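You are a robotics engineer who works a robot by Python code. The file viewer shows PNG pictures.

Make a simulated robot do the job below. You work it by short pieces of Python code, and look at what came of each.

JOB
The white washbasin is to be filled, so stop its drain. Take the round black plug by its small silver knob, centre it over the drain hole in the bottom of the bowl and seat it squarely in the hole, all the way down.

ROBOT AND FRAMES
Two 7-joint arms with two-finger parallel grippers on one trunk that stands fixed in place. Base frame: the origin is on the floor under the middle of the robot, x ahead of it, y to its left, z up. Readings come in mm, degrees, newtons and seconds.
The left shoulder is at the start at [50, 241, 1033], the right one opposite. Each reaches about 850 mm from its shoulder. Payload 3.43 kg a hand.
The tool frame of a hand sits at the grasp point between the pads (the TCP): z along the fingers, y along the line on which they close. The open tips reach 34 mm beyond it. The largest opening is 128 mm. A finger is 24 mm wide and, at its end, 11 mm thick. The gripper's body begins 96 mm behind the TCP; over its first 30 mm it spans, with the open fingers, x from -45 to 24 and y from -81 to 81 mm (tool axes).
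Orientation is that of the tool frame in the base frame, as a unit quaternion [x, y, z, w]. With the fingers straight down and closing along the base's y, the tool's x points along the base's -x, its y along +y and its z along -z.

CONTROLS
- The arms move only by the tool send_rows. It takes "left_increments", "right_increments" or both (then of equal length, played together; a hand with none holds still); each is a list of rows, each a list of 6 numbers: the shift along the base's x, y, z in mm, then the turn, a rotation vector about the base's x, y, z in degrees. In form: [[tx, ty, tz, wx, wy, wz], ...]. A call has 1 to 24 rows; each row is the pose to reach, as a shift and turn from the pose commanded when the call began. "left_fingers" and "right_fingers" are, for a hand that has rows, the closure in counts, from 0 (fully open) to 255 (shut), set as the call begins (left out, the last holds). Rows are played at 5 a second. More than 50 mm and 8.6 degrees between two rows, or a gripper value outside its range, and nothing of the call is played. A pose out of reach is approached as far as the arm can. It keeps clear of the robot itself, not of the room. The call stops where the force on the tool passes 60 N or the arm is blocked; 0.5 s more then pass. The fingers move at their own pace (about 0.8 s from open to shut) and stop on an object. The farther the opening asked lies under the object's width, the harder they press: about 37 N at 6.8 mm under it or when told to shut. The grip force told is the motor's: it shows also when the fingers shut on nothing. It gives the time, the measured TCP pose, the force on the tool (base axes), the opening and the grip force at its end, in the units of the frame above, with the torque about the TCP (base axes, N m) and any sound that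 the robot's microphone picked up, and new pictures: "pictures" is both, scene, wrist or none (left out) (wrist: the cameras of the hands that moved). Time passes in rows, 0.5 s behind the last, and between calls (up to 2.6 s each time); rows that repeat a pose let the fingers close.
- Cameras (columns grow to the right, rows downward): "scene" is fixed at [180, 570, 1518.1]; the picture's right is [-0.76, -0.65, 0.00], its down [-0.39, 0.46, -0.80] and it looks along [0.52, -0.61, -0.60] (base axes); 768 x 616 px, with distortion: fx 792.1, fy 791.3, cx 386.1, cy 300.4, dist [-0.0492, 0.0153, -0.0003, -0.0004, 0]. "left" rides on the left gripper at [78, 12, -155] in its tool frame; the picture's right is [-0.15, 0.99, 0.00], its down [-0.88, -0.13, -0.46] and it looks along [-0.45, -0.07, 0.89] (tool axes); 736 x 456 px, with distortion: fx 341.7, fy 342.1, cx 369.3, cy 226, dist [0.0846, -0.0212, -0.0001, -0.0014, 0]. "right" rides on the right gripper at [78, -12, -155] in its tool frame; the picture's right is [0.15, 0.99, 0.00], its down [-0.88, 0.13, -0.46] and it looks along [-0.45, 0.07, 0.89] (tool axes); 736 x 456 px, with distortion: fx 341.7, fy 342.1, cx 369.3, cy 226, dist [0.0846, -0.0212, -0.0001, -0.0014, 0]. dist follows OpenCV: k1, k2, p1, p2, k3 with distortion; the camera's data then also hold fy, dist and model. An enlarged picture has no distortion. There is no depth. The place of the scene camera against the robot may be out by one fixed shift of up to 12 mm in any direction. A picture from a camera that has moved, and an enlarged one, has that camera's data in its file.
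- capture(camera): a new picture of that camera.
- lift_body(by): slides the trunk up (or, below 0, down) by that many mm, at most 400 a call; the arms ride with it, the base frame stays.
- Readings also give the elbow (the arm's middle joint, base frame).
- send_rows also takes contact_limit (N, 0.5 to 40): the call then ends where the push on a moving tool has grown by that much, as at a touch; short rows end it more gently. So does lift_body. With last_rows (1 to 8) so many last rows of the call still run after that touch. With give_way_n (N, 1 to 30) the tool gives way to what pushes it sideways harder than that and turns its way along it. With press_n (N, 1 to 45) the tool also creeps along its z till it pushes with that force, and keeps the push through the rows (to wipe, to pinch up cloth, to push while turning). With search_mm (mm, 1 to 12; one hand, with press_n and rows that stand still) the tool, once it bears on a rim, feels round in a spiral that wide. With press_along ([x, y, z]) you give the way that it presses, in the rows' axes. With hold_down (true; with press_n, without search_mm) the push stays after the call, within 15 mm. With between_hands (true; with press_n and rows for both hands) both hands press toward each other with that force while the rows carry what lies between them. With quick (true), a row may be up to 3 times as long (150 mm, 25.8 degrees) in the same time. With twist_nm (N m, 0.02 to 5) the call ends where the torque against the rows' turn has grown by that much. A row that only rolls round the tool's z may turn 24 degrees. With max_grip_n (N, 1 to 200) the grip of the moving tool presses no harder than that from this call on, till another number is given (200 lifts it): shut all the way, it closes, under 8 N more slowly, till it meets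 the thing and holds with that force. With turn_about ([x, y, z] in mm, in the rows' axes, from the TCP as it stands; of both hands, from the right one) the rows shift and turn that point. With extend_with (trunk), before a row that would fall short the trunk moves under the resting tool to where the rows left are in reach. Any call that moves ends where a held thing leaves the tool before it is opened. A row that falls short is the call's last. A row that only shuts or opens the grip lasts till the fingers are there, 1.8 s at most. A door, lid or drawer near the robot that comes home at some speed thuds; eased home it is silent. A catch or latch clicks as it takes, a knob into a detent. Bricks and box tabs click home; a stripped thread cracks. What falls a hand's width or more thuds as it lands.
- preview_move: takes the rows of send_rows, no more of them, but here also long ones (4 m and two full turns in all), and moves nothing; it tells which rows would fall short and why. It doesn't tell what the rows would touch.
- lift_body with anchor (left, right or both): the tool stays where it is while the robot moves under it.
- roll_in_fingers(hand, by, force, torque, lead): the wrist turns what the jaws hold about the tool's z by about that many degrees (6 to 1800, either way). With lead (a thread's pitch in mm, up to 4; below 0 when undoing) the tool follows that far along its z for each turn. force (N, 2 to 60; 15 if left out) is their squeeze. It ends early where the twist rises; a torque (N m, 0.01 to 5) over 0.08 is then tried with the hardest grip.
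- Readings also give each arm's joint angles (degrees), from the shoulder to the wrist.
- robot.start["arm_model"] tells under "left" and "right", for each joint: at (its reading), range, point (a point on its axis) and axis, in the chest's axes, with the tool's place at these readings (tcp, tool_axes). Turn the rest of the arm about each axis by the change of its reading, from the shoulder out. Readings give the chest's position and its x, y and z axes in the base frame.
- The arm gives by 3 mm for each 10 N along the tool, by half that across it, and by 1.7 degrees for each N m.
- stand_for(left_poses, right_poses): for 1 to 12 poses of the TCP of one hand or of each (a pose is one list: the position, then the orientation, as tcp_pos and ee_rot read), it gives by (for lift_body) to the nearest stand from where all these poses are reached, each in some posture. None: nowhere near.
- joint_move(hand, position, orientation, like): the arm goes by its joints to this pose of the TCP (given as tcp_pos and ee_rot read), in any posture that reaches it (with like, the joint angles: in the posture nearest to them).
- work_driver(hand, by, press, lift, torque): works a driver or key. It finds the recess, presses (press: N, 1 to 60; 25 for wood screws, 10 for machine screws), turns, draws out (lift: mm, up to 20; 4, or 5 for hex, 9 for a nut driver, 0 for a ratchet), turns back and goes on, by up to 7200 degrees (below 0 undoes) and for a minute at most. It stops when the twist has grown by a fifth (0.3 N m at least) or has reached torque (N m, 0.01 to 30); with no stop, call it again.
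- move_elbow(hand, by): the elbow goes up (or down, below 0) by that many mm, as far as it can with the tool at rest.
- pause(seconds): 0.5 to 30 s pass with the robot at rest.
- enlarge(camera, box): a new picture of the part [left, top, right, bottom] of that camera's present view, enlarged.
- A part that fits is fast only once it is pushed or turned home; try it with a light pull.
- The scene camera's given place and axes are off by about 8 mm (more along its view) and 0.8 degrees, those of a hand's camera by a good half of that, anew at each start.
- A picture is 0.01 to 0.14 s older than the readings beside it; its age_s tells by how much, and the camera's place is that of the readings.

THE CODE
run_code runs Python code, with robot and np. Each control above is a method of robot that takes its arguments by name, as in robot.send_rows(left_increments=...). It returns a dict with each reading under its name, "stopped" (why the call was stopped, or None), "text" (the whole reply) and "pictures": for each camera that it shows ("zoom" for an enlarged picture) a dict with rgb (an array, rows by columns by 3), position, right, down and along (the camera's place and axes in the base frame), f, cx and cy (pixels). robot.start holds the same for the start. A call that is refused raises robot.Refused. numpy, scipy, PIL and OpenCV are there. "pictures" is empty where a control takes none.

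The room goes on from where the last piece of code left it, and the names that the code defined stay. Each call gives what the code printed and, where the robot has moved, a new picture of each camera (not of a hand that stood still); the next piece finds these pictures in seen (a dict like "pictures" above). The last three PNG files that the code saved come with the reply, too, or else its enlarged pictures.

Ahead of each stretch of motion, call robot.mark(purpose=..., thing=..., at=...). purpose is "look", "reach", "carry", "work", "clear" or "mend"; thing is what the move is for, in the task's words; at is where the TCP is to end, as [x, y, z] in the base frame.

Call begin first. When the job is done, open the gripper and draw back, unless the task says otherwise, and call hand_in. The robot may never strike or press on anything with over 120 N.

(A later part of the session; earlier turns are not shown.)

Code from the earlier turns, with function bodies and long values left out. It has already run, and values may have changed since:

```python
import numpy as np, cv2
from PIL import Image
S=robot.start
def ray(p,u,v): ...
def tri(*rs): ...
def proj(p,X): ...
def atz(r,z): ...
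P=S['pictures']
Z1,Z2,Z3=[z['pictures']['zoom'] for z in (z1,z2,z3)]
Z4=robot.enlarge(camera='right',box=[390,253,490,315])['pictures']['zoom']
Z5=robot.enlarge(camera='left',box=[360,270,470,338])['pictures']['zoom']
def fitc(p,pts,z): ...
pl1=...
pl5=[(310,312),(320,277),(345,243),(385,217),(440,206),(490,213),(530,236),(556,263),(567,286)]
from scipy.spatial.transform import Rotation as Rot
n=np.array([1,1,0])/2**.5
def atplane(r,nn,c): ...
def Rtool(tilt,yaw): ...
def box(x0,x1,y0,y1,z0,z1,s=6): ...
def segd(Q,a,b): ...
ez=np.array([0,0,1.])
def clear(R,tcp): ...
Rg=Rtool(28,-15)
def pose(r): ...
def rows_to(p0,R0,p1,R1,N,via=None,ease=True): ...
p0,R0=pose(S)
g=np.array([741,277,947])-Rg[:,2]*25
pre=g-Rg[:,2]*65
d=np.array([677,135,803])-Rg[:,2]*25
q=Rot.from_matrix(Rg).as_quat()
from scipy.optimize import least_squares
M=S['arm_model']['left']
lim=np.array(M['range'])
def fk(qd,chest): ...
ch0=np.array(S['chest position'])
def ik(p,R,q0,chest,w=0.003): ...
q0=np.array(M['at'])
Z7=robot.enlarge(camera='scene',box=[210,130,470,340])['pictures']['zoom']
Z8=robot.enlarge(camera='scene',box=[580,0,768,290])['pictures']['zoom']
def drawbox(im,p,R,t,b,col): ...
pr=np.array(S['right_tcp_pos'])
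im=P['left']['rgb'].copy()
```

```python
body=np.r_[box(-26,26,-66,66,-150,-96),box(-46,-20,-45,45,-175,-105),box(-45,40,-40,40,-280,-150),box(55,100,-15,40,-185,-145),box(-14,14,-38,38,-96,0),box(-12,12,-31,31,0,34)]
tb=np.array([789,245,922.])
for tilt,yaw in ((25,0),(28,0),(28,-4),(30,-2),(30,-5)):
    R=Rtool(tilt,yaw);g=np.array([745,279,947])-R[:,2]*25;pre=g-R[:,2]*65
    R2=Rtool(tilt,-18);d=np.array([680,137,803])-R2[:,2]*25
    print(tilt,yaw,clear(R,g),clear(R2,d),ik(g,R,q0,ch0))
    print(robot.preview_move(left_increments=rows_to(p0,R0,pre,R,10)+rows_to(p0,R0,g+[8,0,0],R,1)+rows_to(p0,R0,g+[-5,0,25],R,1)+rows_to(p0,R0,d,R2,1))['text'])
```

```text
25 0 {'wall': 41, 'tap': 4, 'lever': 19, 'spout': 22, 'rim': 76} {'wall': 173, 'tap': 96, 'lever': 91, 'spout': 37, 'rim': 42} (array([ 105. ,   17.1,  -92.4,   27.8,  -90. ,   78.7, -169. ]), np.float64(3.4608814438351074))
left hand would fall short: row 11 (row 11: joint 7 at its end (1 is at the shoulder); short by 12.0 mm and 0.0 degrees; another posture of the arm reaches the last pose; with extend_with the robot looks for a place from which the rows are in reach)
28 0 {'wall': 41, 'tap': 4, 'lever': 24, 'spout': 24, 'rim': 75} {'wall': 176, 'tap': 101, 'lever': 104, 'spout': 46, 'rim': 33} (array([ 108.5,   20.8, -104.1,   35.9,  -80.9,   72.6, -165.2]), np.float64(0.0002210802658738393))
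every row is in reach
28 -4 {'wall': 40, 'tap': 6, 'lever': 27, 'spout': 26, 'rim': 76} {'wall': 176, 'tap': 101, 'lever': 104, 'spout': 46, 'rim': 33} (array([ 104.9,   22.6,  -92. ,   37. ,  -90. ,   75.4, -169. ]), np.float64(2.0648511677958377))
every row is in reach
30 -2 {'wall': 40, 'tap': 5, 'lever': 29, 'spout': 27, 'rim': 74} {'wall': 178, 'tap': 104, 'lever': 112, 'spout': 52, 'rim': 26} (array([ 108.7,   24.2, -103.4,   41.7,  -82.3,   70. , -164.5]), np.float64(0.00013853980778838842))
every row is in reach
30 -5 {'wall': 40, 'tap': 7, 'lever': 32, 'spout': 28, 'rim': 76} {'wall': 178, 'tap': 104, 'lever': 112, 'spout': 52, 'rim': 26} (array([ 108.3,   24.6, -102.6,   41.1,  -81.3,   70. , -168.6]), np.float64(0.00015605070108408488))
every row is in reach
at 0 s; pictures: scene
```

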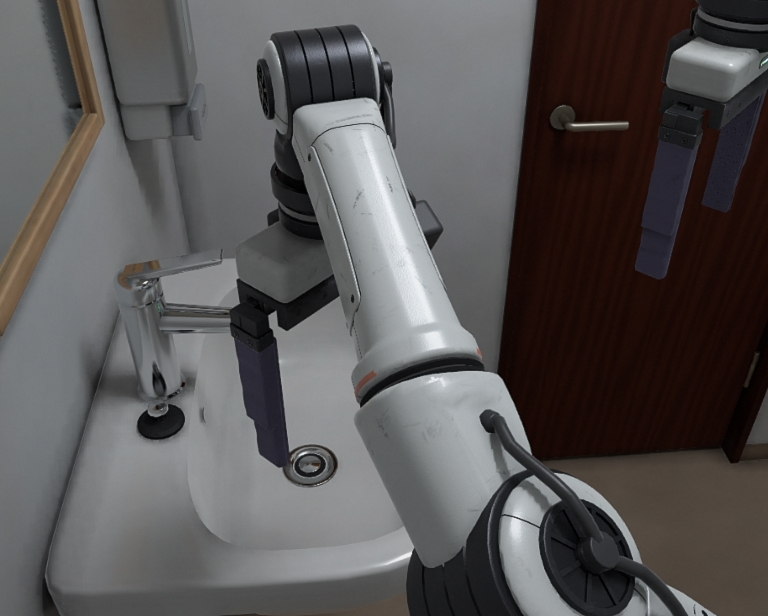

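```python
Rg=Rtool(30,-2);g=np.array([743,279,947])-Rg[:,2]*25;pre=g-Rg[:,2]*60
robot.mark(purpose='reach',thing='silver knob of the black plug',at=[float(x) for x in pre])
r=robot.send_rows(left_increments=rows_to(p0,R0,pre,Rg,11,via=pre-Rg[:,2]*75+[-20,0,0]),left_fingers=175,pictures='both')
print(r['text']);print(pre)
cmd_p,cmd_R=pre.copy(),Rg.copy()
r1=r;L1=r['pictures']['left']
print(proj(L1,[743,279,935]))
```

```text
time: 2.6
left_tcp_pos: [699.4, 281.7, 1020.1]
left_ee_rot: [0.018, 0.966, -0.004, 0.259]
left_wrist_force: [-0.5, -0.6, 0.2]
left_moment: [0.0, -0.02, -0.02]
left_width: 40.6
left_grasp_force: 0.1
left_joint angles: [115.6, 29.0, -103.7, 51.3, -82.1, 74.9, -160.2]
left_elbow: [305.6, 373.2, 1151.2]
right_tcp_pos: [368.9, -47.9, 1183.2]
right_ee_rot: [0.001, 1.0, 0.0, 0.0]
right_wrist_force: [0.4, 0.6, 0.4]
right_moment: [-0.01, -0.02, 0.0]
right_width: 127.9
right_grasp_force: 0.0
right_joint angles: [142.4, 10.8, -93.8, 65.1, -43.1, 115.2, -116.5]
right_elbow: [238.1, -279.5, 1277.3]
left joints allow a turn about the tool's z of: [10.0, -330.0]
trunk travel left (down, up): [-205.0, 197.0]
chest position: [-0.8, -0.1, 1031.8]
chest axes: [[1.0, 0.0, 0.0], [0.0, 1.0, 0.0], [0.0, 0.0, 1.0]]
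[ 700.5  280.5 1020.6]
[366.4 160.3]
at 3 s; pictures: scene, left
```

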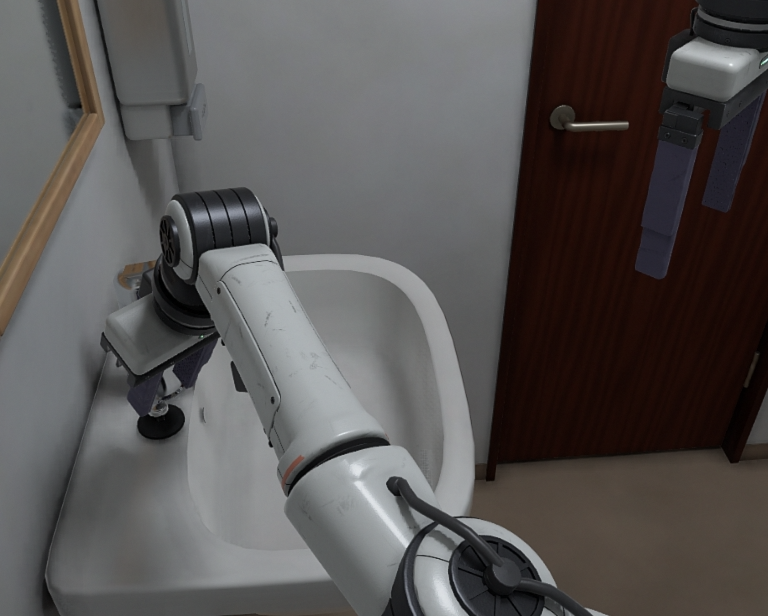

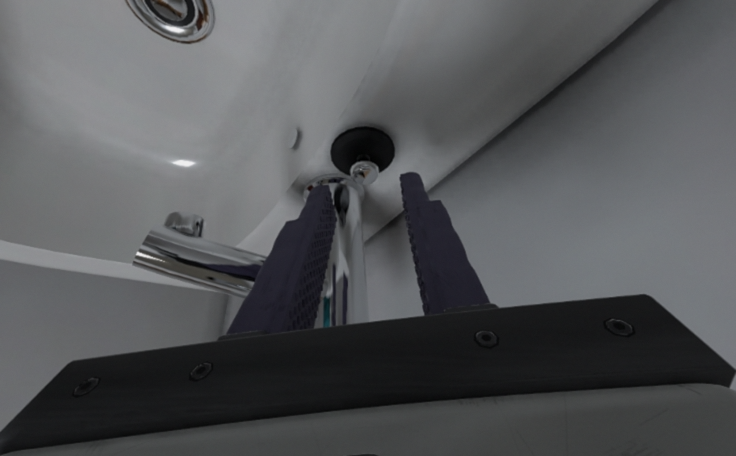

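```python
A1=robot.enlarge(camera='left',box=[280,112,440,212])['pictures']['zoom']
A2=robot.enlarge(camera='scene',box=[105,350,225,450])['pictures']['zoom']
A3=robot.enlarge(camera='left',box=[110,0,230,70])['pictures']['zoom']
for a in (A1,A2,A3):print({k:v for k,v in a.items() if k!='rgb'})
```

```text
{'position': array([ 556.4,  298. , 1115.5]), 'right': array([0.2, 1. , 0.1]), 'down': array([ 0.5, -0.2,  0.8]), 'along': array([ 0.8, -0.1, -0.5]), 'f': 1569.0, 'cx': 409.6, 'cy': 518.1, 'age_s': 0.088}
{'position': array([ 180. ,  570. , 1518.1]), 'right': array([-0.8, -0.6,  0. ]), 'down': array([-0.4,  0.5, -0.8]), 'along': array([ 0.5, -0.6, -0.6]), 'f': 4811.9, 'cx': 1734.5, 'cy': -302.4, 'age_s': 0.07}
{'position': array([ 556.4,  298. , 1115.5]), 'right': array([0.2, 1. , 0.1]), 'down': array([ 0.5, -0.2,  0.8]), 'along': array([ 0.8, -0.1, -0.5]), 'f': 2229.8, 'cx': 1607.2, 'cy': 1417.7, 'age_s': 0.088}
at 3 s; pictures: 021_zoom.png, 022_zoom.png, 023_zoom.png
```

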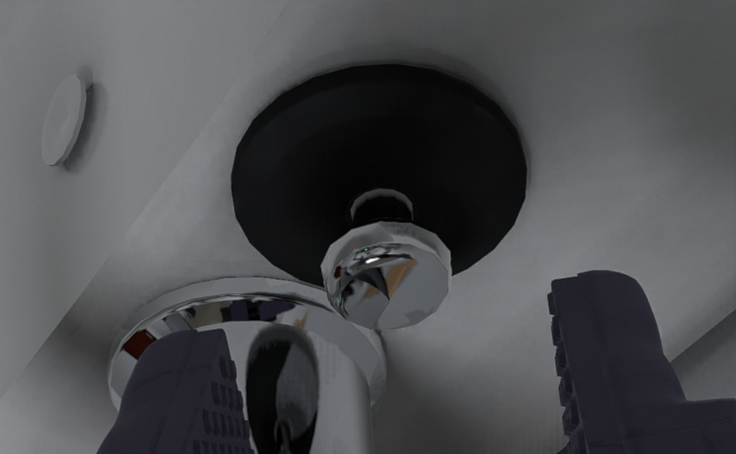

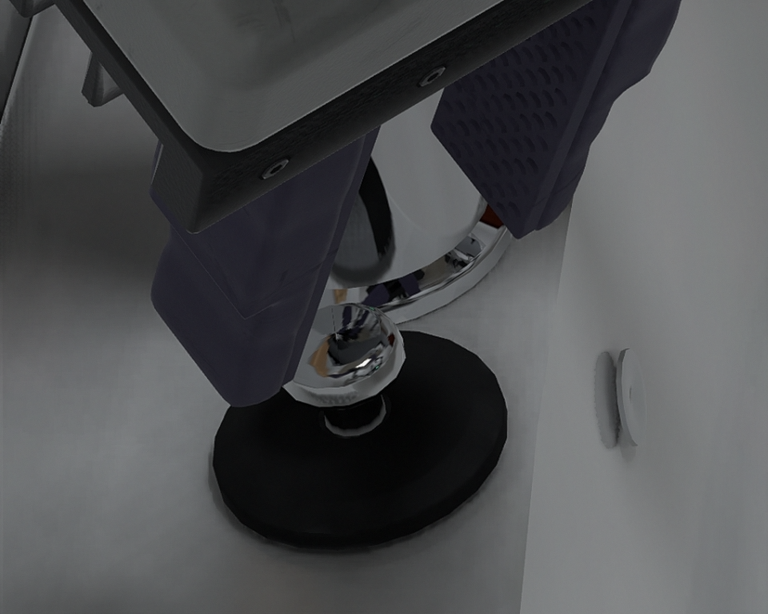

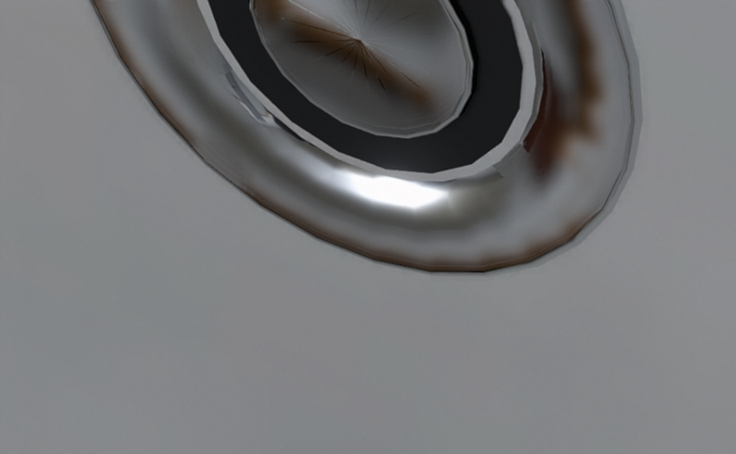

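```python
p1,R1=pose(r1)
def toolR(p):
    # tool axes from the camera's axes (more digits than the quaternion)
    C=np.c_[p['right'],p['down'],p['along']];return C@Ct.T
Ct=R0.T@np.c_[P['left']['right'],P['left']['down'],P['left']['along']]
def corr(p,e):
    C=np.c_[p['right'],p['down'],p['along']];C2=C@Rot.from_rotvec(np.radians(e[3:])).as_matrix()
    o={k:v for k,v in p.items()};o['position']=np.array(p['position'])+C@e[:3];o['right'],o['down'],o['along']=C2.T;return o
def circres(p,c,rad,pts):
    out=[]
    for q in pts:
        X=atz(ray(p,*q),c[2]);v=X-c;Y=c+v/np.linalg.norm(v)*rad
        t=np.cross(ez,v);t/=np.linalg.norm(t);a=proj(p,Y);b=proj(p,Y+0.1*t)-a;b/=np.linalg.norm(b)
        out.append((q[0]-a[0])*b[1]-(q[1]-a[1])*b[0])
    return np.array(out)
plA=[(231,182),(236,150),(252,121),(280,95),(315,76),(355,66),(395,64),(435,70),(470,85),(500,106),(519,133),(527,165),(525,198),(512,228),(488,253),(275,267),(250,243),(236,215)]
obs=[('s',Z2,'apex',(385,296),2),('l',Z3,'apex',(360,249),2),('r',Z4,'apex',(354,233),2),('l',A3,'apex',(360,40),3),
 ('s',Z1,'ov',(601,397),4),('l',Z5,'ov',(116,245),3),('l',A1,'ov',(62,120),3),
 ('s',Z1,'ktop',(305,335),3),('l',A1,'ktop',(389,297),3)]
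known=[('s',A2,p1+R1@[-12,-20.3,34],(431,127),7),('s',A2,p1+R1@[12,-20.3,34],(520,238),7),('s',Z2,p0+R0@[12,64,34],(250,282),10),
 ('l',A1,p1+R1@[12,-20.3,34],(224,330),6),('l',A1,p1+R1@[12,20.3,34],(552,280),6),
 ('l',P['left'],p0+R0@[12,-64,34],(256,195),1.5),('l',P['left'],p0+R0@[12,64,34],(477.5,163),1.5),('l',P['left'],p0+R0@[-12,-64,34],(267,229),1.5),('l',P['left'],p0+R0@[-12,64,34],(478,200),1.5),
 ('s',Z8,pr+R0@[12,64,34],(514,581),6),('s',Z8,pr+R0@[-12,-64,34],(589,434),6),
 ('r',P['right'],pr+R0@[12,-64,34],(250,165),1.5),('r',P['right'],pr+R0@[12,64,34],(471,196),1.5)]
circ=[('s',Z1,'plug',pl1,3),('l',Z5,'plug',pl5,3),('l',A1,'plug',plA,3)]
def unpack(x):
    E=dict(s=x[0:6],l=x[6:12],r=x[12:18])
    X=dict(apex=x[18:21],ov=x[21:24],plug=x[24:27],ktop=np.r_[x[24:26],x[28]]);return E,X,dict(plug=x[27])
def res(x):
    E,X,Rd=unpack(x);o=[]
    for c,p,k,q,s in obs:o+=list((proj(corr(p,E[c]),X[k])-q)/s)
    for c,p,Y,q,s in known:o+=list((proj(corr(p,E[c]),Y)-q)/s)
    for c,p,k,pts,s in circ:o+=list(circres(corr(p,E[c]),X[k],Rd[k],pts)/s)
    o+=list(E['s']/[7,7,9,.5,.5,.5])+list(E['l']/[2.5,2.5,3.5,.3,.3,.3])+list(E['r']/[2.5,2.5,3.5,.3,.3,.3])
    return np.array(o)
x0=np.r_[np.zeros(18),677,135,785,747,218,887,741,279,925,24,950]
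sol=least_squares(res,x0);E,X,Rd=unpack(sol.x)
np.set_printoptions(precision=2)
print(E,X,Rd);print(sol.fun);print(np.sqrt(np.diag(np.linalg.inv(sol.jac.T@sol.jac))))
A1c=corr(A1,E['l']);Z1c=corr(Z1,E['s'])
def onaxis(p,q,c):
    o,d=ray(p,*q);t=(c[:2]-o[:2])@d[:2]/(d[:2]@d[:2]);return o+t*d
print('knob widest',onaxis(A1c,(386,270),X['plug']),onaxis(Z1c,(311,358),X['plug']),'neck base',onaxis(A1c,(381,211),X['plug']),onaxis(Z1c,(324,415),X['plug']))
zl=X['plug'][2]
print('tap',fitc(Z1c,[(186,245),(195,285),(230,313),(370,320),(430,293),(470,255),(486,210),(475,165)],zl-2),fitc(A1c,[(108,375),(118,335),(150,302),(200,281),(260,276),(320,288),(380,340),(386,380)],zl-2))
print('dist',np.linalg.norm(X['ktop']-A1c['position']))
im=np.clip((A1['rgb']/255.)**0.5*255,0,255).astype(np.uint8);Image.fromarray(im[40:350,200:560]).resize((1080,930),Image.LANCZOS).save('a.png')
im=np.clip((Z1['rgb']/255.)**0.5*255,0,255).astype(np.uint8);Image.fromarray(im[280:590,150:510]).resize((1080,930),Image.LANCZOS).save('b.png')
```

```text
{'s': array([-0.31, -8.12, 10.46, -0.37, -0.46, -0.08]), 'l': array([ 1.99, -0.06, -0.95,  0.  , -0.38,  0.24]), 'r': array([ 6.12, -2.4 , -0.6 , -0.01, -0.02,  0.13])} {'apex': array([675.6 , 137.64, 792.66]), 'ov': array([755.81, 215.49, 881.42]), 'plug': array([741.37, 277.36, 928.46]), 'ktop': array([741.37, 277.36, 952.82])} {'plug': np.float64(24.94716966374898)}
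[-0.21 -0.2  -0.31  1.45 -0.26  0.11  0.25 -1.47  0.43  0.04 -0.12  0.25  0.38 -0.1  -0.53  0.27  0.07  0.12 -0.09  0.1  -0.18  0.65  0.62 -0.97  1.16 -0.89 -0.69 -0.22  0.68  0.16 -1.01 -0.32  1.28
  1.18 -1.06  0.94  0.42  0.45  0.31  0.25  0.49 -0.01  0.76 -0.5   1.43 -0.95 -1.65 -1.7  -0.49  1.12  1.03 -0.18 -0.83 -1.26 -1.44 -0.81  1.22  1.92  1.34  0.03 -1.02 -0.92 -0.27  1.33  1.54  1.3
  1.3   0.63 -0.08 -0.56 -0.99 -0.88 -0.77 -0.64 -0.    0.02  0.48  0.86  0.01 -0.98 -1.22 -1.5  -0.55  0.71 -0.04 -1.16  1.16 -0.75 -0.91 -0.15  0.8  -0.02 -0.27  0.01 -1.26  0.81  2.45 -0.96 -0.17
 -0.05 -0.06  0.44]
[2.69 2.65 2.45 0.2  0.19 0.16 0.62 0.68 0.82 0.14 0.13 0.15 0.99 0.91 1.58 0.14 0.18 0.25 1.36 0.99 2.17 2.55 1.05 2.89 1.59 0.44 1.55 0.18 1.47]
knob widest [741.36 277.22 947.08] [741.25 277.11 947.54] neck base [741.36 277.26 934.22] [741.33 277.28 934.18]
tap [785.5 243.3 926.5  52.7   0.2] [785.1 243.9 926.5  53.    0.2]
dist 248.1562406744754
at 3 s; pictures: a.png, b.png
```

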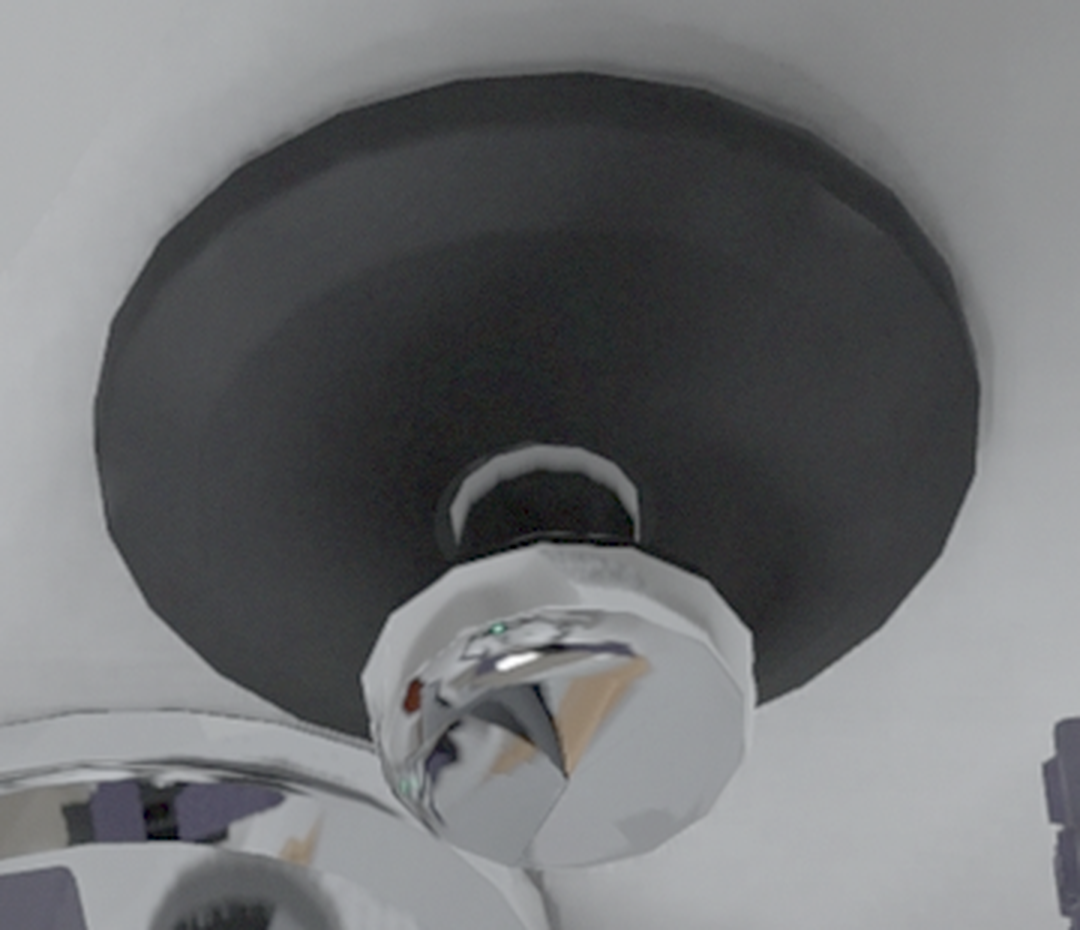

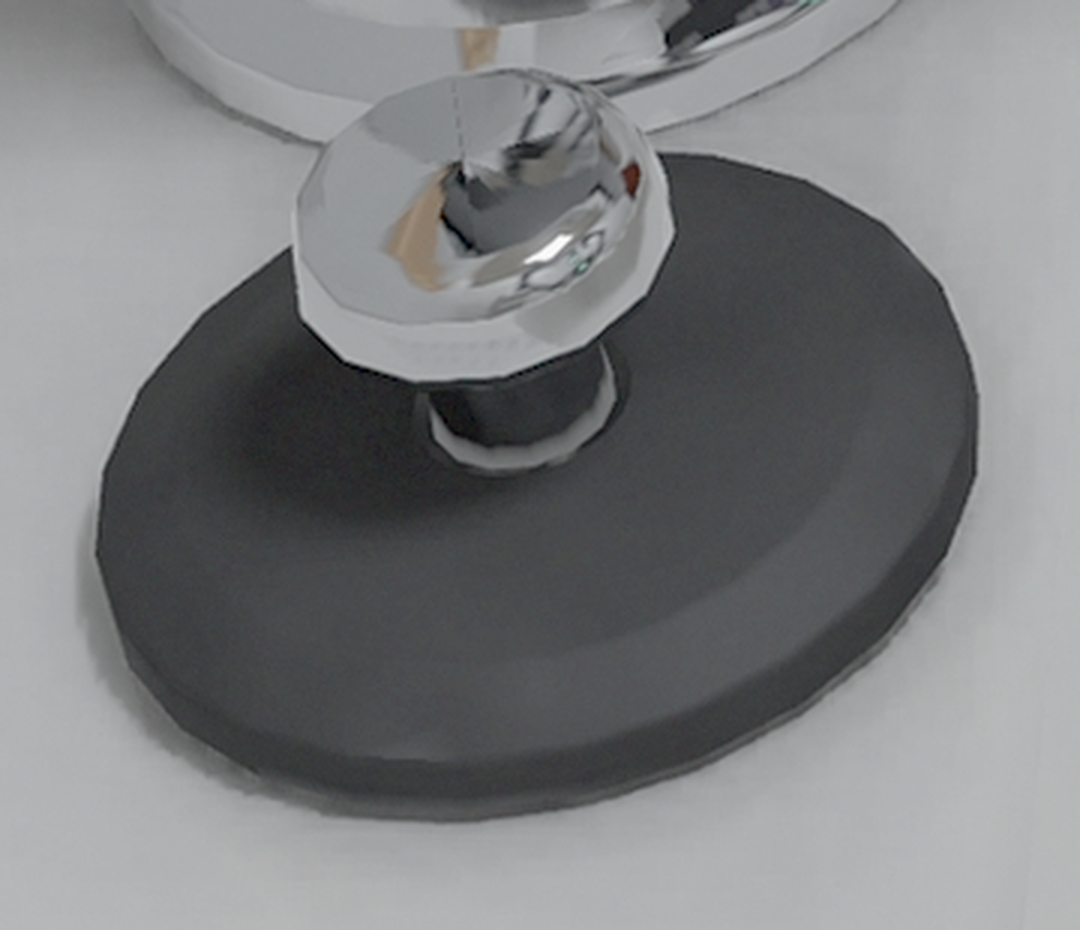

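```python
knob=np.array([741.3,277.3,947.3])
g=knob-Rg@np.array([0.3,0,27.3])
print(g,'low corner',g+Rg@[12,0,34])
robot.mark(purpose='reach',thing='silver knob of the black plug',at=[float(x) for x in g])
r=robot.send_rows(left_increments=rows_to(p1,Rg,g,Rg,8,ease=False),contact_limit=6,pictures='both')
print(r['text']);r2=r
B1=robot.enlarge(camera='left',box=[285,130,445,230])['pictures']['zoom']
B2=robot.enlarge(camera='scene',box=[105,360,225,460])['pictures']['zoom']
print(proj(corr(B1,E['l']),X['ktop']),proj(corr(B1,E['l']),knob))
```

```text
[727.92 277.77 971.09] low corner [734.52 277.54 935.65]
time: 5.2
left_tcp_pos: [728.2, 277.7, 972.7]
left_ee_rot: [0.017, 0.966, -0.004, 0.259]
left_wrist_force: [-2.0, 1.3, 1.0]
left_moment: [-0.02, 0.01, -0.02]
left_width: 40.6
left_grasp_force: 0.0
left_joint angles: [109.4, 25.2, -103.6, 44.3, -82.7, 70.2, -163.0]
left_elbow: [324.8, 354.7, 1126.7]
right_tcp_pos: [368.5, -47.9, 1183.4]
right_ee_rot: [0.001, 1.0, 0.0, 0.0]
right_wrist_force: [-0.4, 0.0, 0.2]
right_moment: [0.0, 0.03, 0.01]
right_width: 127.9
right_grasp_force: 0.0
right_joint angles: [142.4, 10.8, -93.8, 65.1, -43.1, 115.2, -116.4]
right_elbow: [238.1, -279.5, 1277.3]
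left joints allow a turn about the tool's z of: [10.0, -340.0]
trunk travel left (down, up): [-205.0, 197.0]
chest position: [-1.1, -0.2, 1031.8]
chest axes: [[1.0, 0.0, 0.0004], [0.0, 1.0, 0.0001], [-0.0004, -0.0001, 1.0]]
[384.03 361.48] [380.29 326.48]
at 5 s; pictures: scene, left, 025_zoom.png, 026_zoom.png
```

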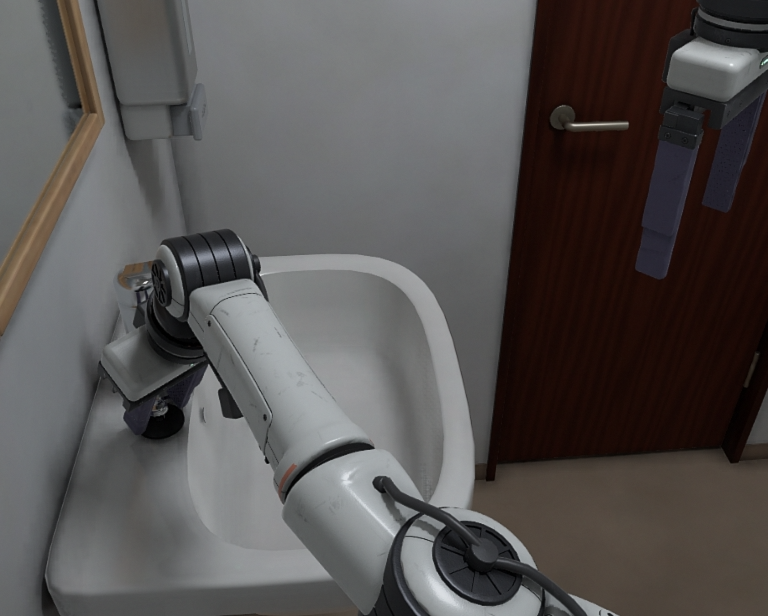

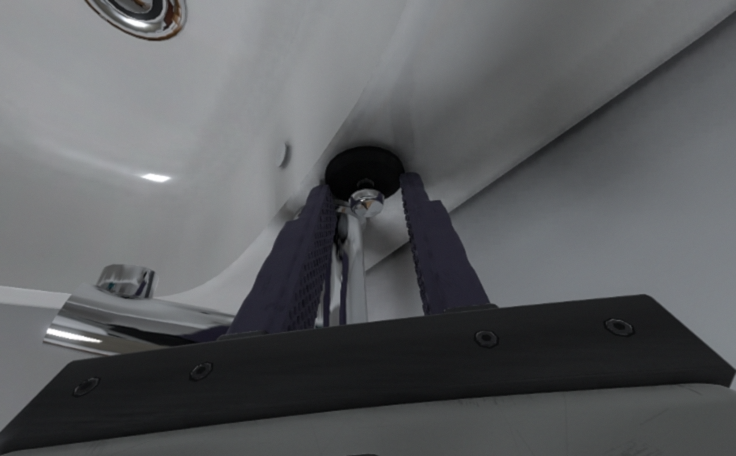

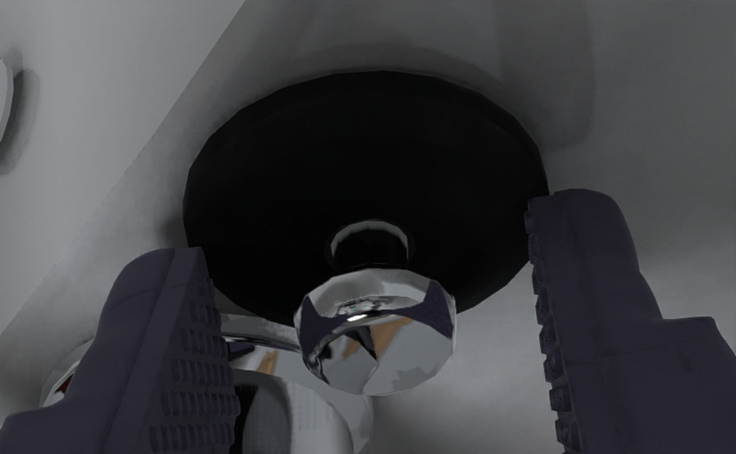

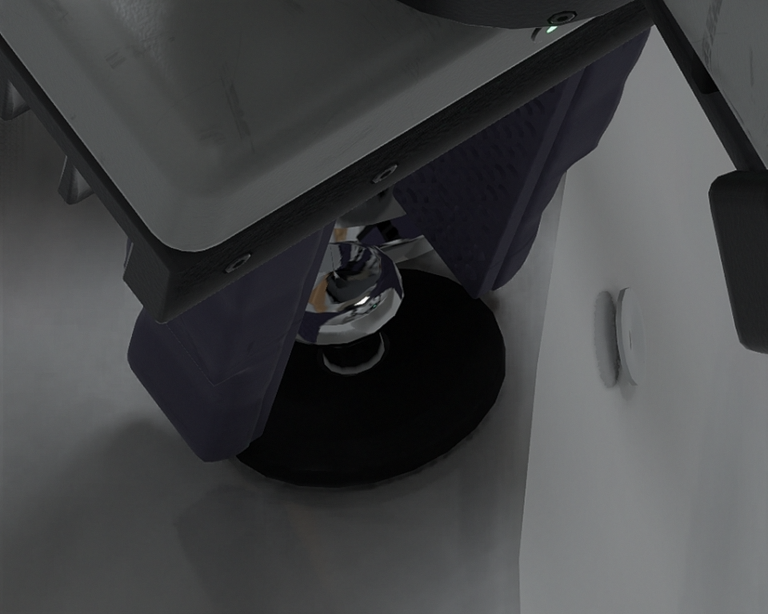

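```python
p2,R2=pose(r2)
plB=[(183,222),(188,180),(208,140),(243,108),(288,84),(335,73),(385,69),(435,76),(480,93),(516,118),(540,150),(548,188),(528,265),(497,293),(262,318),(220,293)]
obs+=[('l',B1,'ktop',(379,361),3)]
circ+=[('l',B1,'plug',plB,3)]
known+=[('s',B2,p2+R2@[12,-20.3,34],(477,298),7)]
sol=least_squares(res,sol.x);E,X,Rd=unpack(sol.x);print(E,X,Rd)
knob=X['ktop']-[0,0,5.5]
print('knob in tool',R2.T@(knob-p2))
r=robot.pause(seconds=0.5);print(r['text'])
```

```text
{'s': array([-2.02, -7.89,  9.28, -0.34, -0.29, -0.14]), 'l': array([ 2.77,  0.99, -1.83,  0.24, -0.54,  0.11]), 'r': array([ 6.02, -2.25, -0.53,  0.04,  0.02,  0.11])} {'apex': array([673.89, 137.4 , 793.91]), 'ov': array([754.02, 215.53, 882.54]), 'plug': array([739.9 , 277.33, 929.42]), 'ktop': array([739.9 , 277.33, 953.91])} {'plug': np.float64(25.074486264879372)}
knob in tool [ 2.02  0.02 26.89]
time: 5.7
left_tcp_pos: [728.2, 277.5, 972.7]
left_ee_rot: [0.017, 0.966, -0.003, 0.259]
left_wrist_force: [-0.7, 1.5, 1.1]
left_mean force: [-0.8, 0.07, 2.24]
left_moment: [0.01, 0.05, -0.01]
left_width: 40.6
left_grasp_force: 0.1
left_joint angles: [109.4, 25.2, -103.7, 44.4, -82.8, 70.2, -162.9]
left_elbow: [324.8, 354.7, 1126.7]
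right_tcp_pos: [368.5, -47.8, 1183.3]
right_ee_rot: [0.001, 1.0, 0.0, 0.0]
right_wrist_force: [0.2, 0.8, -0.3]
right_mean force: [0.51, 0.09, -0.1]
right_moment: [0.0, -0.02, -0.01]
right_width: 127.9
right_grasp_force: 0.0
right_joint angles: [142.4, 10.8, -93.8, 65.1, -43.1, 115.2, -116.4]
right_elbow: [238.1, -279.5, 1277.3]
trunk travel left (down, up): [-205.0, 197.0]
chest position: [-1.1, -0.1, 1031.8]
chest axes: [[1.0, 0.0, 0.0004], [0.0, 1.0, 0.0], [-0.0004, 0.0, 1.0]]
at 6 s; pictures: scene
```

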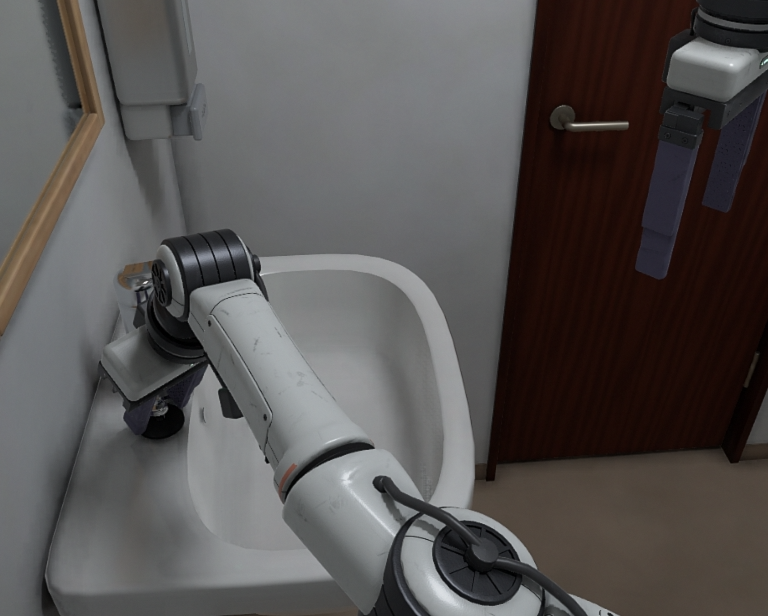

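```python
robot.mark(purpose='reach',thing='silver knob of the black plug',at=[float(x) for x in p2+[-1,0,1]])
r=robot.send_rows(left_increments=[[-1.0,0,1.6,0,0,0]]*3,left_fingers=255,pictures='both')
print(r['text']);r3=r;p3,R3=pose(r3)
C1=robot.enlarge(camera='left',box=[285,130,445,230])['pictures']['zoom']
C2=robot.enlarge(camera='scene',box=[105,360,225,460])['pictures']['zoom']
print(proj(corr(C1,E['l']),X['ktop']))
```

```text
time: 6.4
left_tcp_pos: [728.4, 277.3, 973.4]
left_ee_rot: [0.017, 0.966, -0.004, 0.259]
left_wrist_force: [0.3, 0.6, 1.1]
left_mean force: [0.14, 0.42, 0.67]
left_moment: [-0.05, 0.02, -0.02]
left_width: 18.9
left_grasp_force: 37.1
left_joint angles: [109.4, 25.2, -103.6, 44.5, -82.8, 70.2, -162.8]
left_elbow: [324.8, 354.7, 1126.7]
right_tcp_pos: [368.8, -47.9, 1183.2]
right_ee_rot: [0.001, 1.0, 0.0, 0.0]
right_wrist_force: [0.2, -0.1, 0.5]
right_mean force: [0.15, 0.22, -0.21]
right_moment: [0.03, -0.02, 0.01]
right_width: 127.9
right_grasp_force: 0.2
right_joint angles: [142.4, 10.8, -93.8, 65.1, -43.1, 115.2, -116.5]
right_elbow: [238.1, -279.5, 1277.3]
left joints allow a turn about the tool's z of: [10.0, -340.0]
trunk travel left (down, up): [-205.0, 197.0]
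chest position: [-0.9, -0.1, 1031.7]
chest axes: [[1.0, 0.0, 0.0001], [0.0, 1.0, 0.0], [-0.0001, 0.0, 1.0]]
[378.96 352.72]
at 6 s; pictures: scene, left, 031_zoom.png, 032_zoom.png
```

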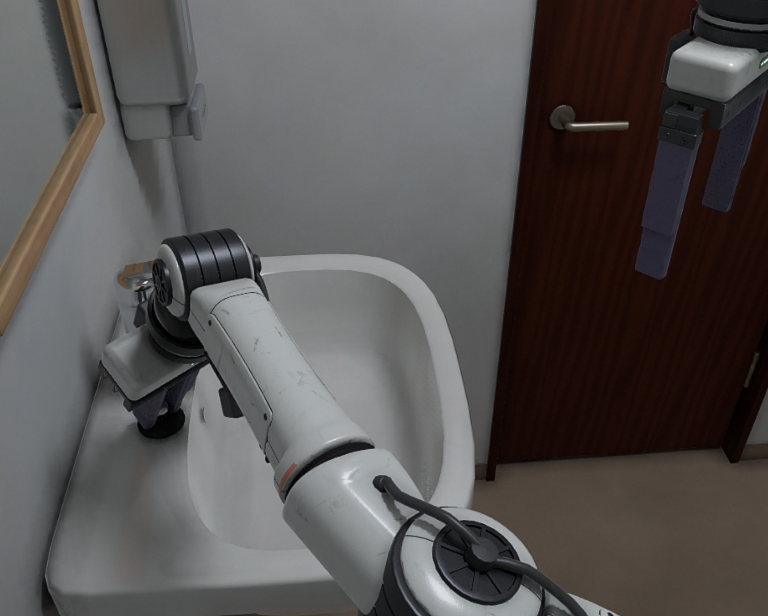

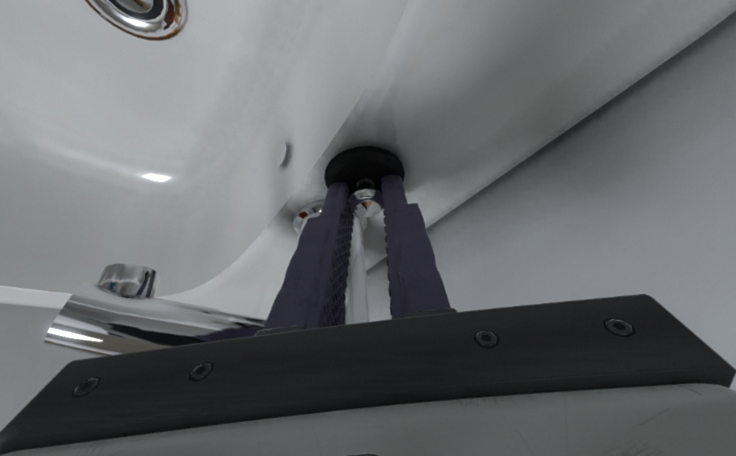

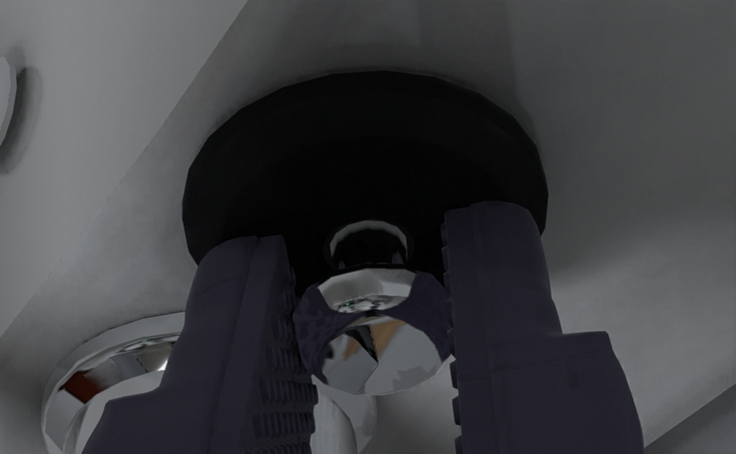

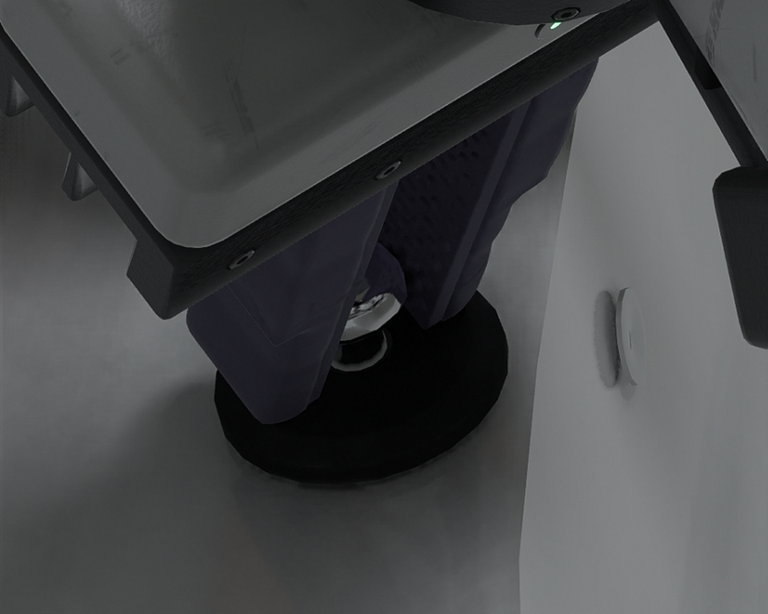

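```python
L2=r2['pictures']['left']
sp=tri(ray(corr(L1,E['l']),142,247),ray(corr(L2,E['l']),57,318));ae=tri(ray(corr(L1,E['l']),184,221),ray(corr(L2,E['l']),127,275));print(sp,ae)
tb=np.array([784,243.5,926.])
print((tb-sp[0])@n)
plug_t=R3.T@(X['plug']+[0,-0.3,0.3]-p3);print(plug_t)
hole2=[(277,318),(288,281),(318,249),(360,229),(402,226),(440,236),(475,260),(491,300),(480,340),(450,370),(408,388),(365,391),(325,380),(293,354)]
out2=[(201,325),(250,215),(310,178),(390,165),(470,175),(535,213),(568,270),(568,320),(535,385),(470,433),(380,452),(290,438),(225,392)]
hole3=[(282,233),(291,205),(312,184),(340,173),(370,172),(400,181),(425,203),(440,240),(432,277),(411,299),(383,310),(352,311),(322,301),(296,277)]
out3=[(224,225),(240,172),(285,132),(350,116),(420,130),(475,175),(499,240),(485,303),(440,345),(375,361),(305,348),(248,302)]
for z in (788,792,796):
    print(fitc(corr(Z2,E['s']),hole2,z),fitc(corr(Z3,E['l']),hole3,z),fitc(corr(Z2,E['s']),out2,z),fitc(corr(Z3,E['l']),out3,z))
Rd_=Rtool(30,-18)
hover=np.array([674,137.5,795+40])-Rd_@plug_t
def bez(p0,c1,c2,p1,R0,R1,N):
    rv=Rot.from_matrix(R1@R0.T).as_rotvec(degrees=True);out=[]
    for i in range(1,N+1):
        t=i/N;s=t*t*(3-2*t)
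        p=(1-s)**3*p0+3*s*(1-s)**2*c1+3*s*s*(1-s)*c2+s**3*p1
        out.append([float(x) for x in np.r_[p-p0,rv*s*s*(3-2*s)]])
    return out
rows=bez(p3,p3+[-25,8,65],hover+[-50,35,135],hover,Rg,Rd_,18)
for w in rows:
    R=Rot.from_rotvec(w[3:],degrees=True).as_matrix()@Rg;t=p3+w[:3];Q=body@R.T+t
    pl=t+R@plug_t
    print(pl.round(),round(pl@n),clear(R,t),round(segd(Q,tb+ez*95,sp[0])-17))
print(robot.preview_move(left_increments=rows)['text'])
```

```text
(array([ 693.98,  162.58, 1016.05]), [1.0, 1.0]) (array([704.4 , 173.82, 995.15]), [0.6, 0.6])
120.87457489601606
[11.9   0.09 43.57]
[676.  135.9 788.   38.    0.2] [674.3 136.9 788.   38.2   0.2] [676.5 135.3 788.   66.6   0.3] [674.3 137.1 788.   66.6   0.2]
[673.3 138.3 792.   37.8   0.2] [672.4 137.9 792.   37.9   0.1] [673.8 137.7 792.   66.3   0.3] [672.3 138.1 792.   66.1   0.2]
[670.6 140.6 796.   37.6   0.2] [670.4 138.9 796.   37.6   0.1] [671.2 140.  796.   65.9   0.3] [670.3 139.1 796.   65.5   0.2]
[739. 277. 931.] 719 {'wall': 45, 'tap': 5, 'lever': 28, 'spout': 25, 'rim': 75} 22
[737. 277. 936.] 717 {'wall': 46, 'tap': 7, 'lever': 29, 'spout': 25, 'rim': 76} 22
[733. 277. 943.] 714 {'wall': 49, 'tap': 11, 'lever': 29, 'spout': 25, 'rim': 76} 21
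[728. 275. 950.] 709 {'wall': 55, 'tap': 17, 'lever': 31, 'spout': 24, 'rim': 75} 21
[720. 270. 957.] 700 {'wall': 63, 'tap': 25, 'lever': 35, 'spout': 24, 'rim': 74} 20
[711. 262. 962.] 688 {'wall': 75, 'tap': 34, 'lever': 42, 'spout': 24, 'rim': 72} 20
[700. 252. 964.] 673 {'wall': 90, 'tap': 43, 'lever': 49, 'spout': 25, 'rim': 71} 19
[689. 238. 963.] 656 {'wall': 107, 'tap': 52, 'lever': 54, 'spout': 24, 'rim': 71} 18
[679. 223. 957.] 638 {'wall': 125, 'tap': 59, 'lever': 61, 'spout': 23, 'rim': 74} 15
[670. 207. 948.] 620 {'wall': 141, 'tap': 67, 'lever': 66, 'spout': 23, 'rim': 81} 20
[664. 192. 935.] 605 {'wall': 155, 'tap': 76, 'lever': 68, 'spout': 31, 'rim': 90} 29
[660. 177. 918.] 592 {'wall': 166, 'tap': 84, 'lever': 70, 'spout': 40, 'rim': 97} 38
[659. 164. 900.] 582 {'wall': 174, 'tap': 89, 'lever': 73, 'spout': 46, 'rim': 102} 44
[661. 154. 881.] 577 {'wall': 179, 'tap': 95, 'lever': 78, 'spout': 43, 'rim': 84} 40
[665. 146. 863.] 574 {'wall': 181, 'tap': 99, 'lever': 81, 'spout': 33, 'rim': 69} 30
[669. 141. 849.] 573 {'wall': 182, 'tap': 100, 'lever': 84, 'spout': 28, 'rim': 58} 25
[673. 138. 839.] 574 {'wall': 181, 'tap': 101, 'lever': 85, 'spout': 27, 'rim': 51} 25
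[674. 138. 835.] 574 {'wall': 181, 'tap': 102, 'lever': 86, 'spout': 28, 'rim': 49} 26
every row is in reach
at 6 s; pictures: scene
```

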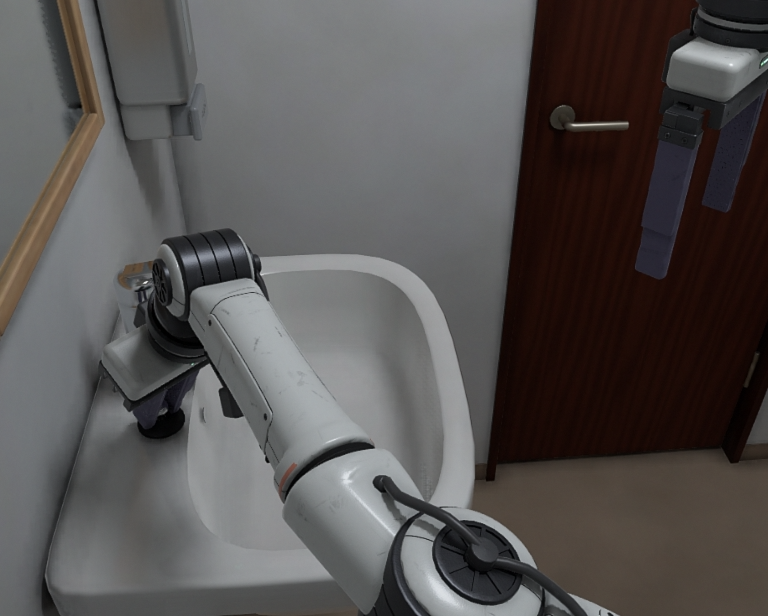

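```python
hover=np.array([673-9,137.7+3,793+42])-Rd_@plug_t
rows=bez(p3,p3+[-32,10,68],hover+[-55,42,130],hover,Rg,Rd_,18)
print(min(segd(body@(Rot.from_rotvec(w[3:],degrees=True).as_matrix()@Rg).T+p3+w[:3],tb+ez*95,sp[0])-17 for w in rows))
robot.mark(purpose='carry',thing='black plug',at=[float(x) for x in hover])
r=robot.send_rows(left_increments=rows,pictures='both')
print(r['text'],hover);r4=r;p4,R4=pose(r4)
D1=robot.enlarge(camera='left',box=[245,105,485,255])['pictures']['zoom']
D2=robot.enlarge(camera='scene',box=[245,400,375,505])['pictures']['zoom']
```

```text
22.120495507425332
time: 10.4
left_tcp_pos: [651.9, 143.1, 878.1]
left_ee_rot: [0.15, 0.954, -0.039, 0.255]
left_wrist_force: [-0.5, -0.1, -0.4]
left_moment: [-0.01, 0.02, 0.02]
left_width: 18.9
left_grasp_force: 37.0
left_joint angles: [105.9, 30.4, -106.2, 79.1, -91.1, 59.0, -146.7]
left_elbow: [315.0, 380.1, 1102.9]
right_tcp_pos: [368.9, -47.9, 1183.2]
right_ee_rot: [0.001, 1.0, 0.0, 0.0]
right_wrist_force: [1.3, 0.9, 0.4]
right_moment: [0.0, 0.02, 0.0]
right_width: 127.9
right_grasp_force: 0.2
right_joint angles: [142.4, 10.9, -93.8, 65.2, -43.1, 115.1, -116.4]
right_elbow: [238.1, -279.5, 1277.3]
left joints allow a turn about the tool's z of: [20.0, -320.0]
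trunk travel left (down, up): [-205.0, 197.0]
chest position: [-0.8, -0.1, 1031.9]
chest axes: [[1.0, 0.0, 0.0], [0.0, 1.0, 0.0], [0.0, 0.0, 1.0]] [653.05 144.17 878.68]
at 10 s; pictures: scene, left, 037_zoom.png, 038_zoom.png
```

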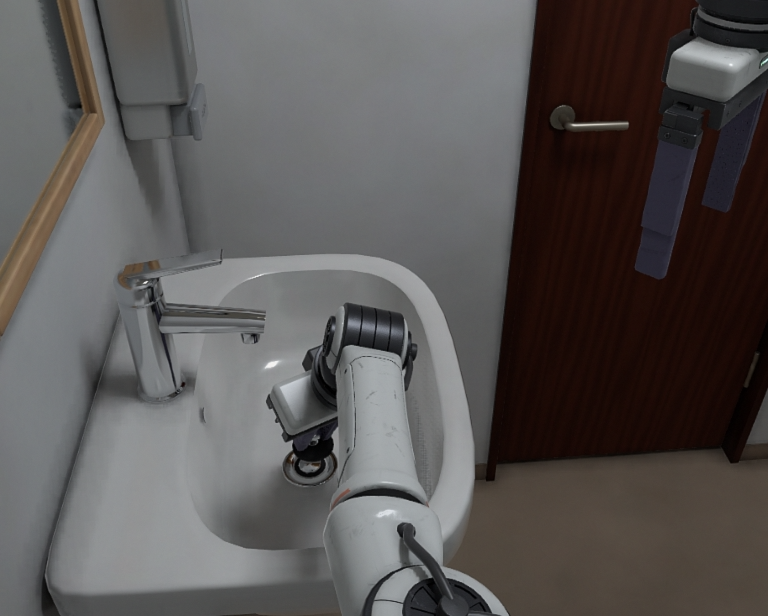

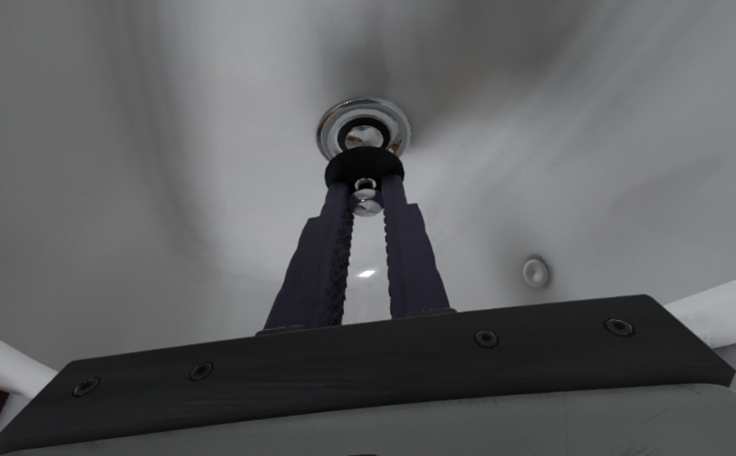

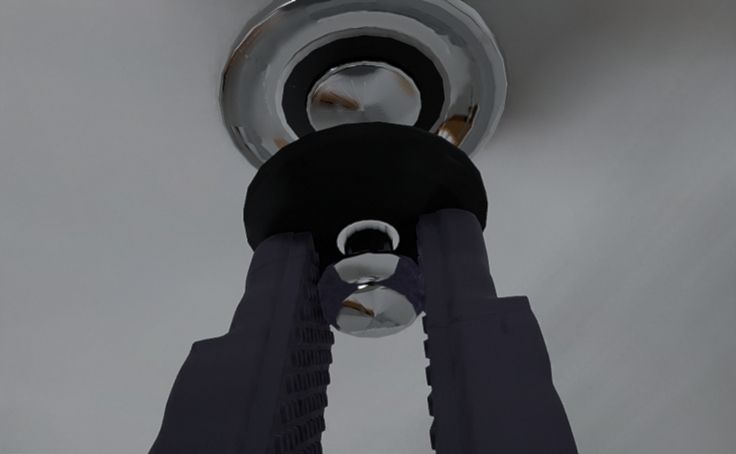

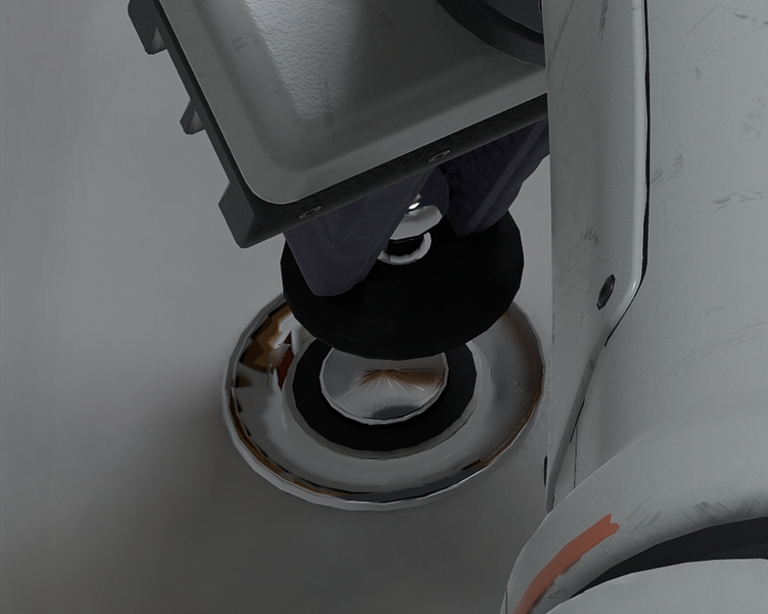

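```python
D3=robot.enlarge(camera='left',box=[300,88,430,168])['pictures']['zoom']
D4=robot.enlarge(camera='left',box=[285,130,445,230])['pictures']['zoom']
def gam(p,name,g=0.55,s=1.5):
    im=np.clip((p['rgb']/255.)**g*255,0,255).astype(np.uint8);Image.fromarray(im).resize((int(im.shape[1]*s),int(im.shape[0]*s)),Image.LANCZOS).save(name)
gam(D3,'a.png',s=1);gam(D4,'b.png',s=1);gam(D2,'c.png',s=1)
print(proj(corr(D3,E['l']),X['apex']))
```

```text
[347.95 306.89]
at 10 s; pictures: a.png, b.png, c.png
```

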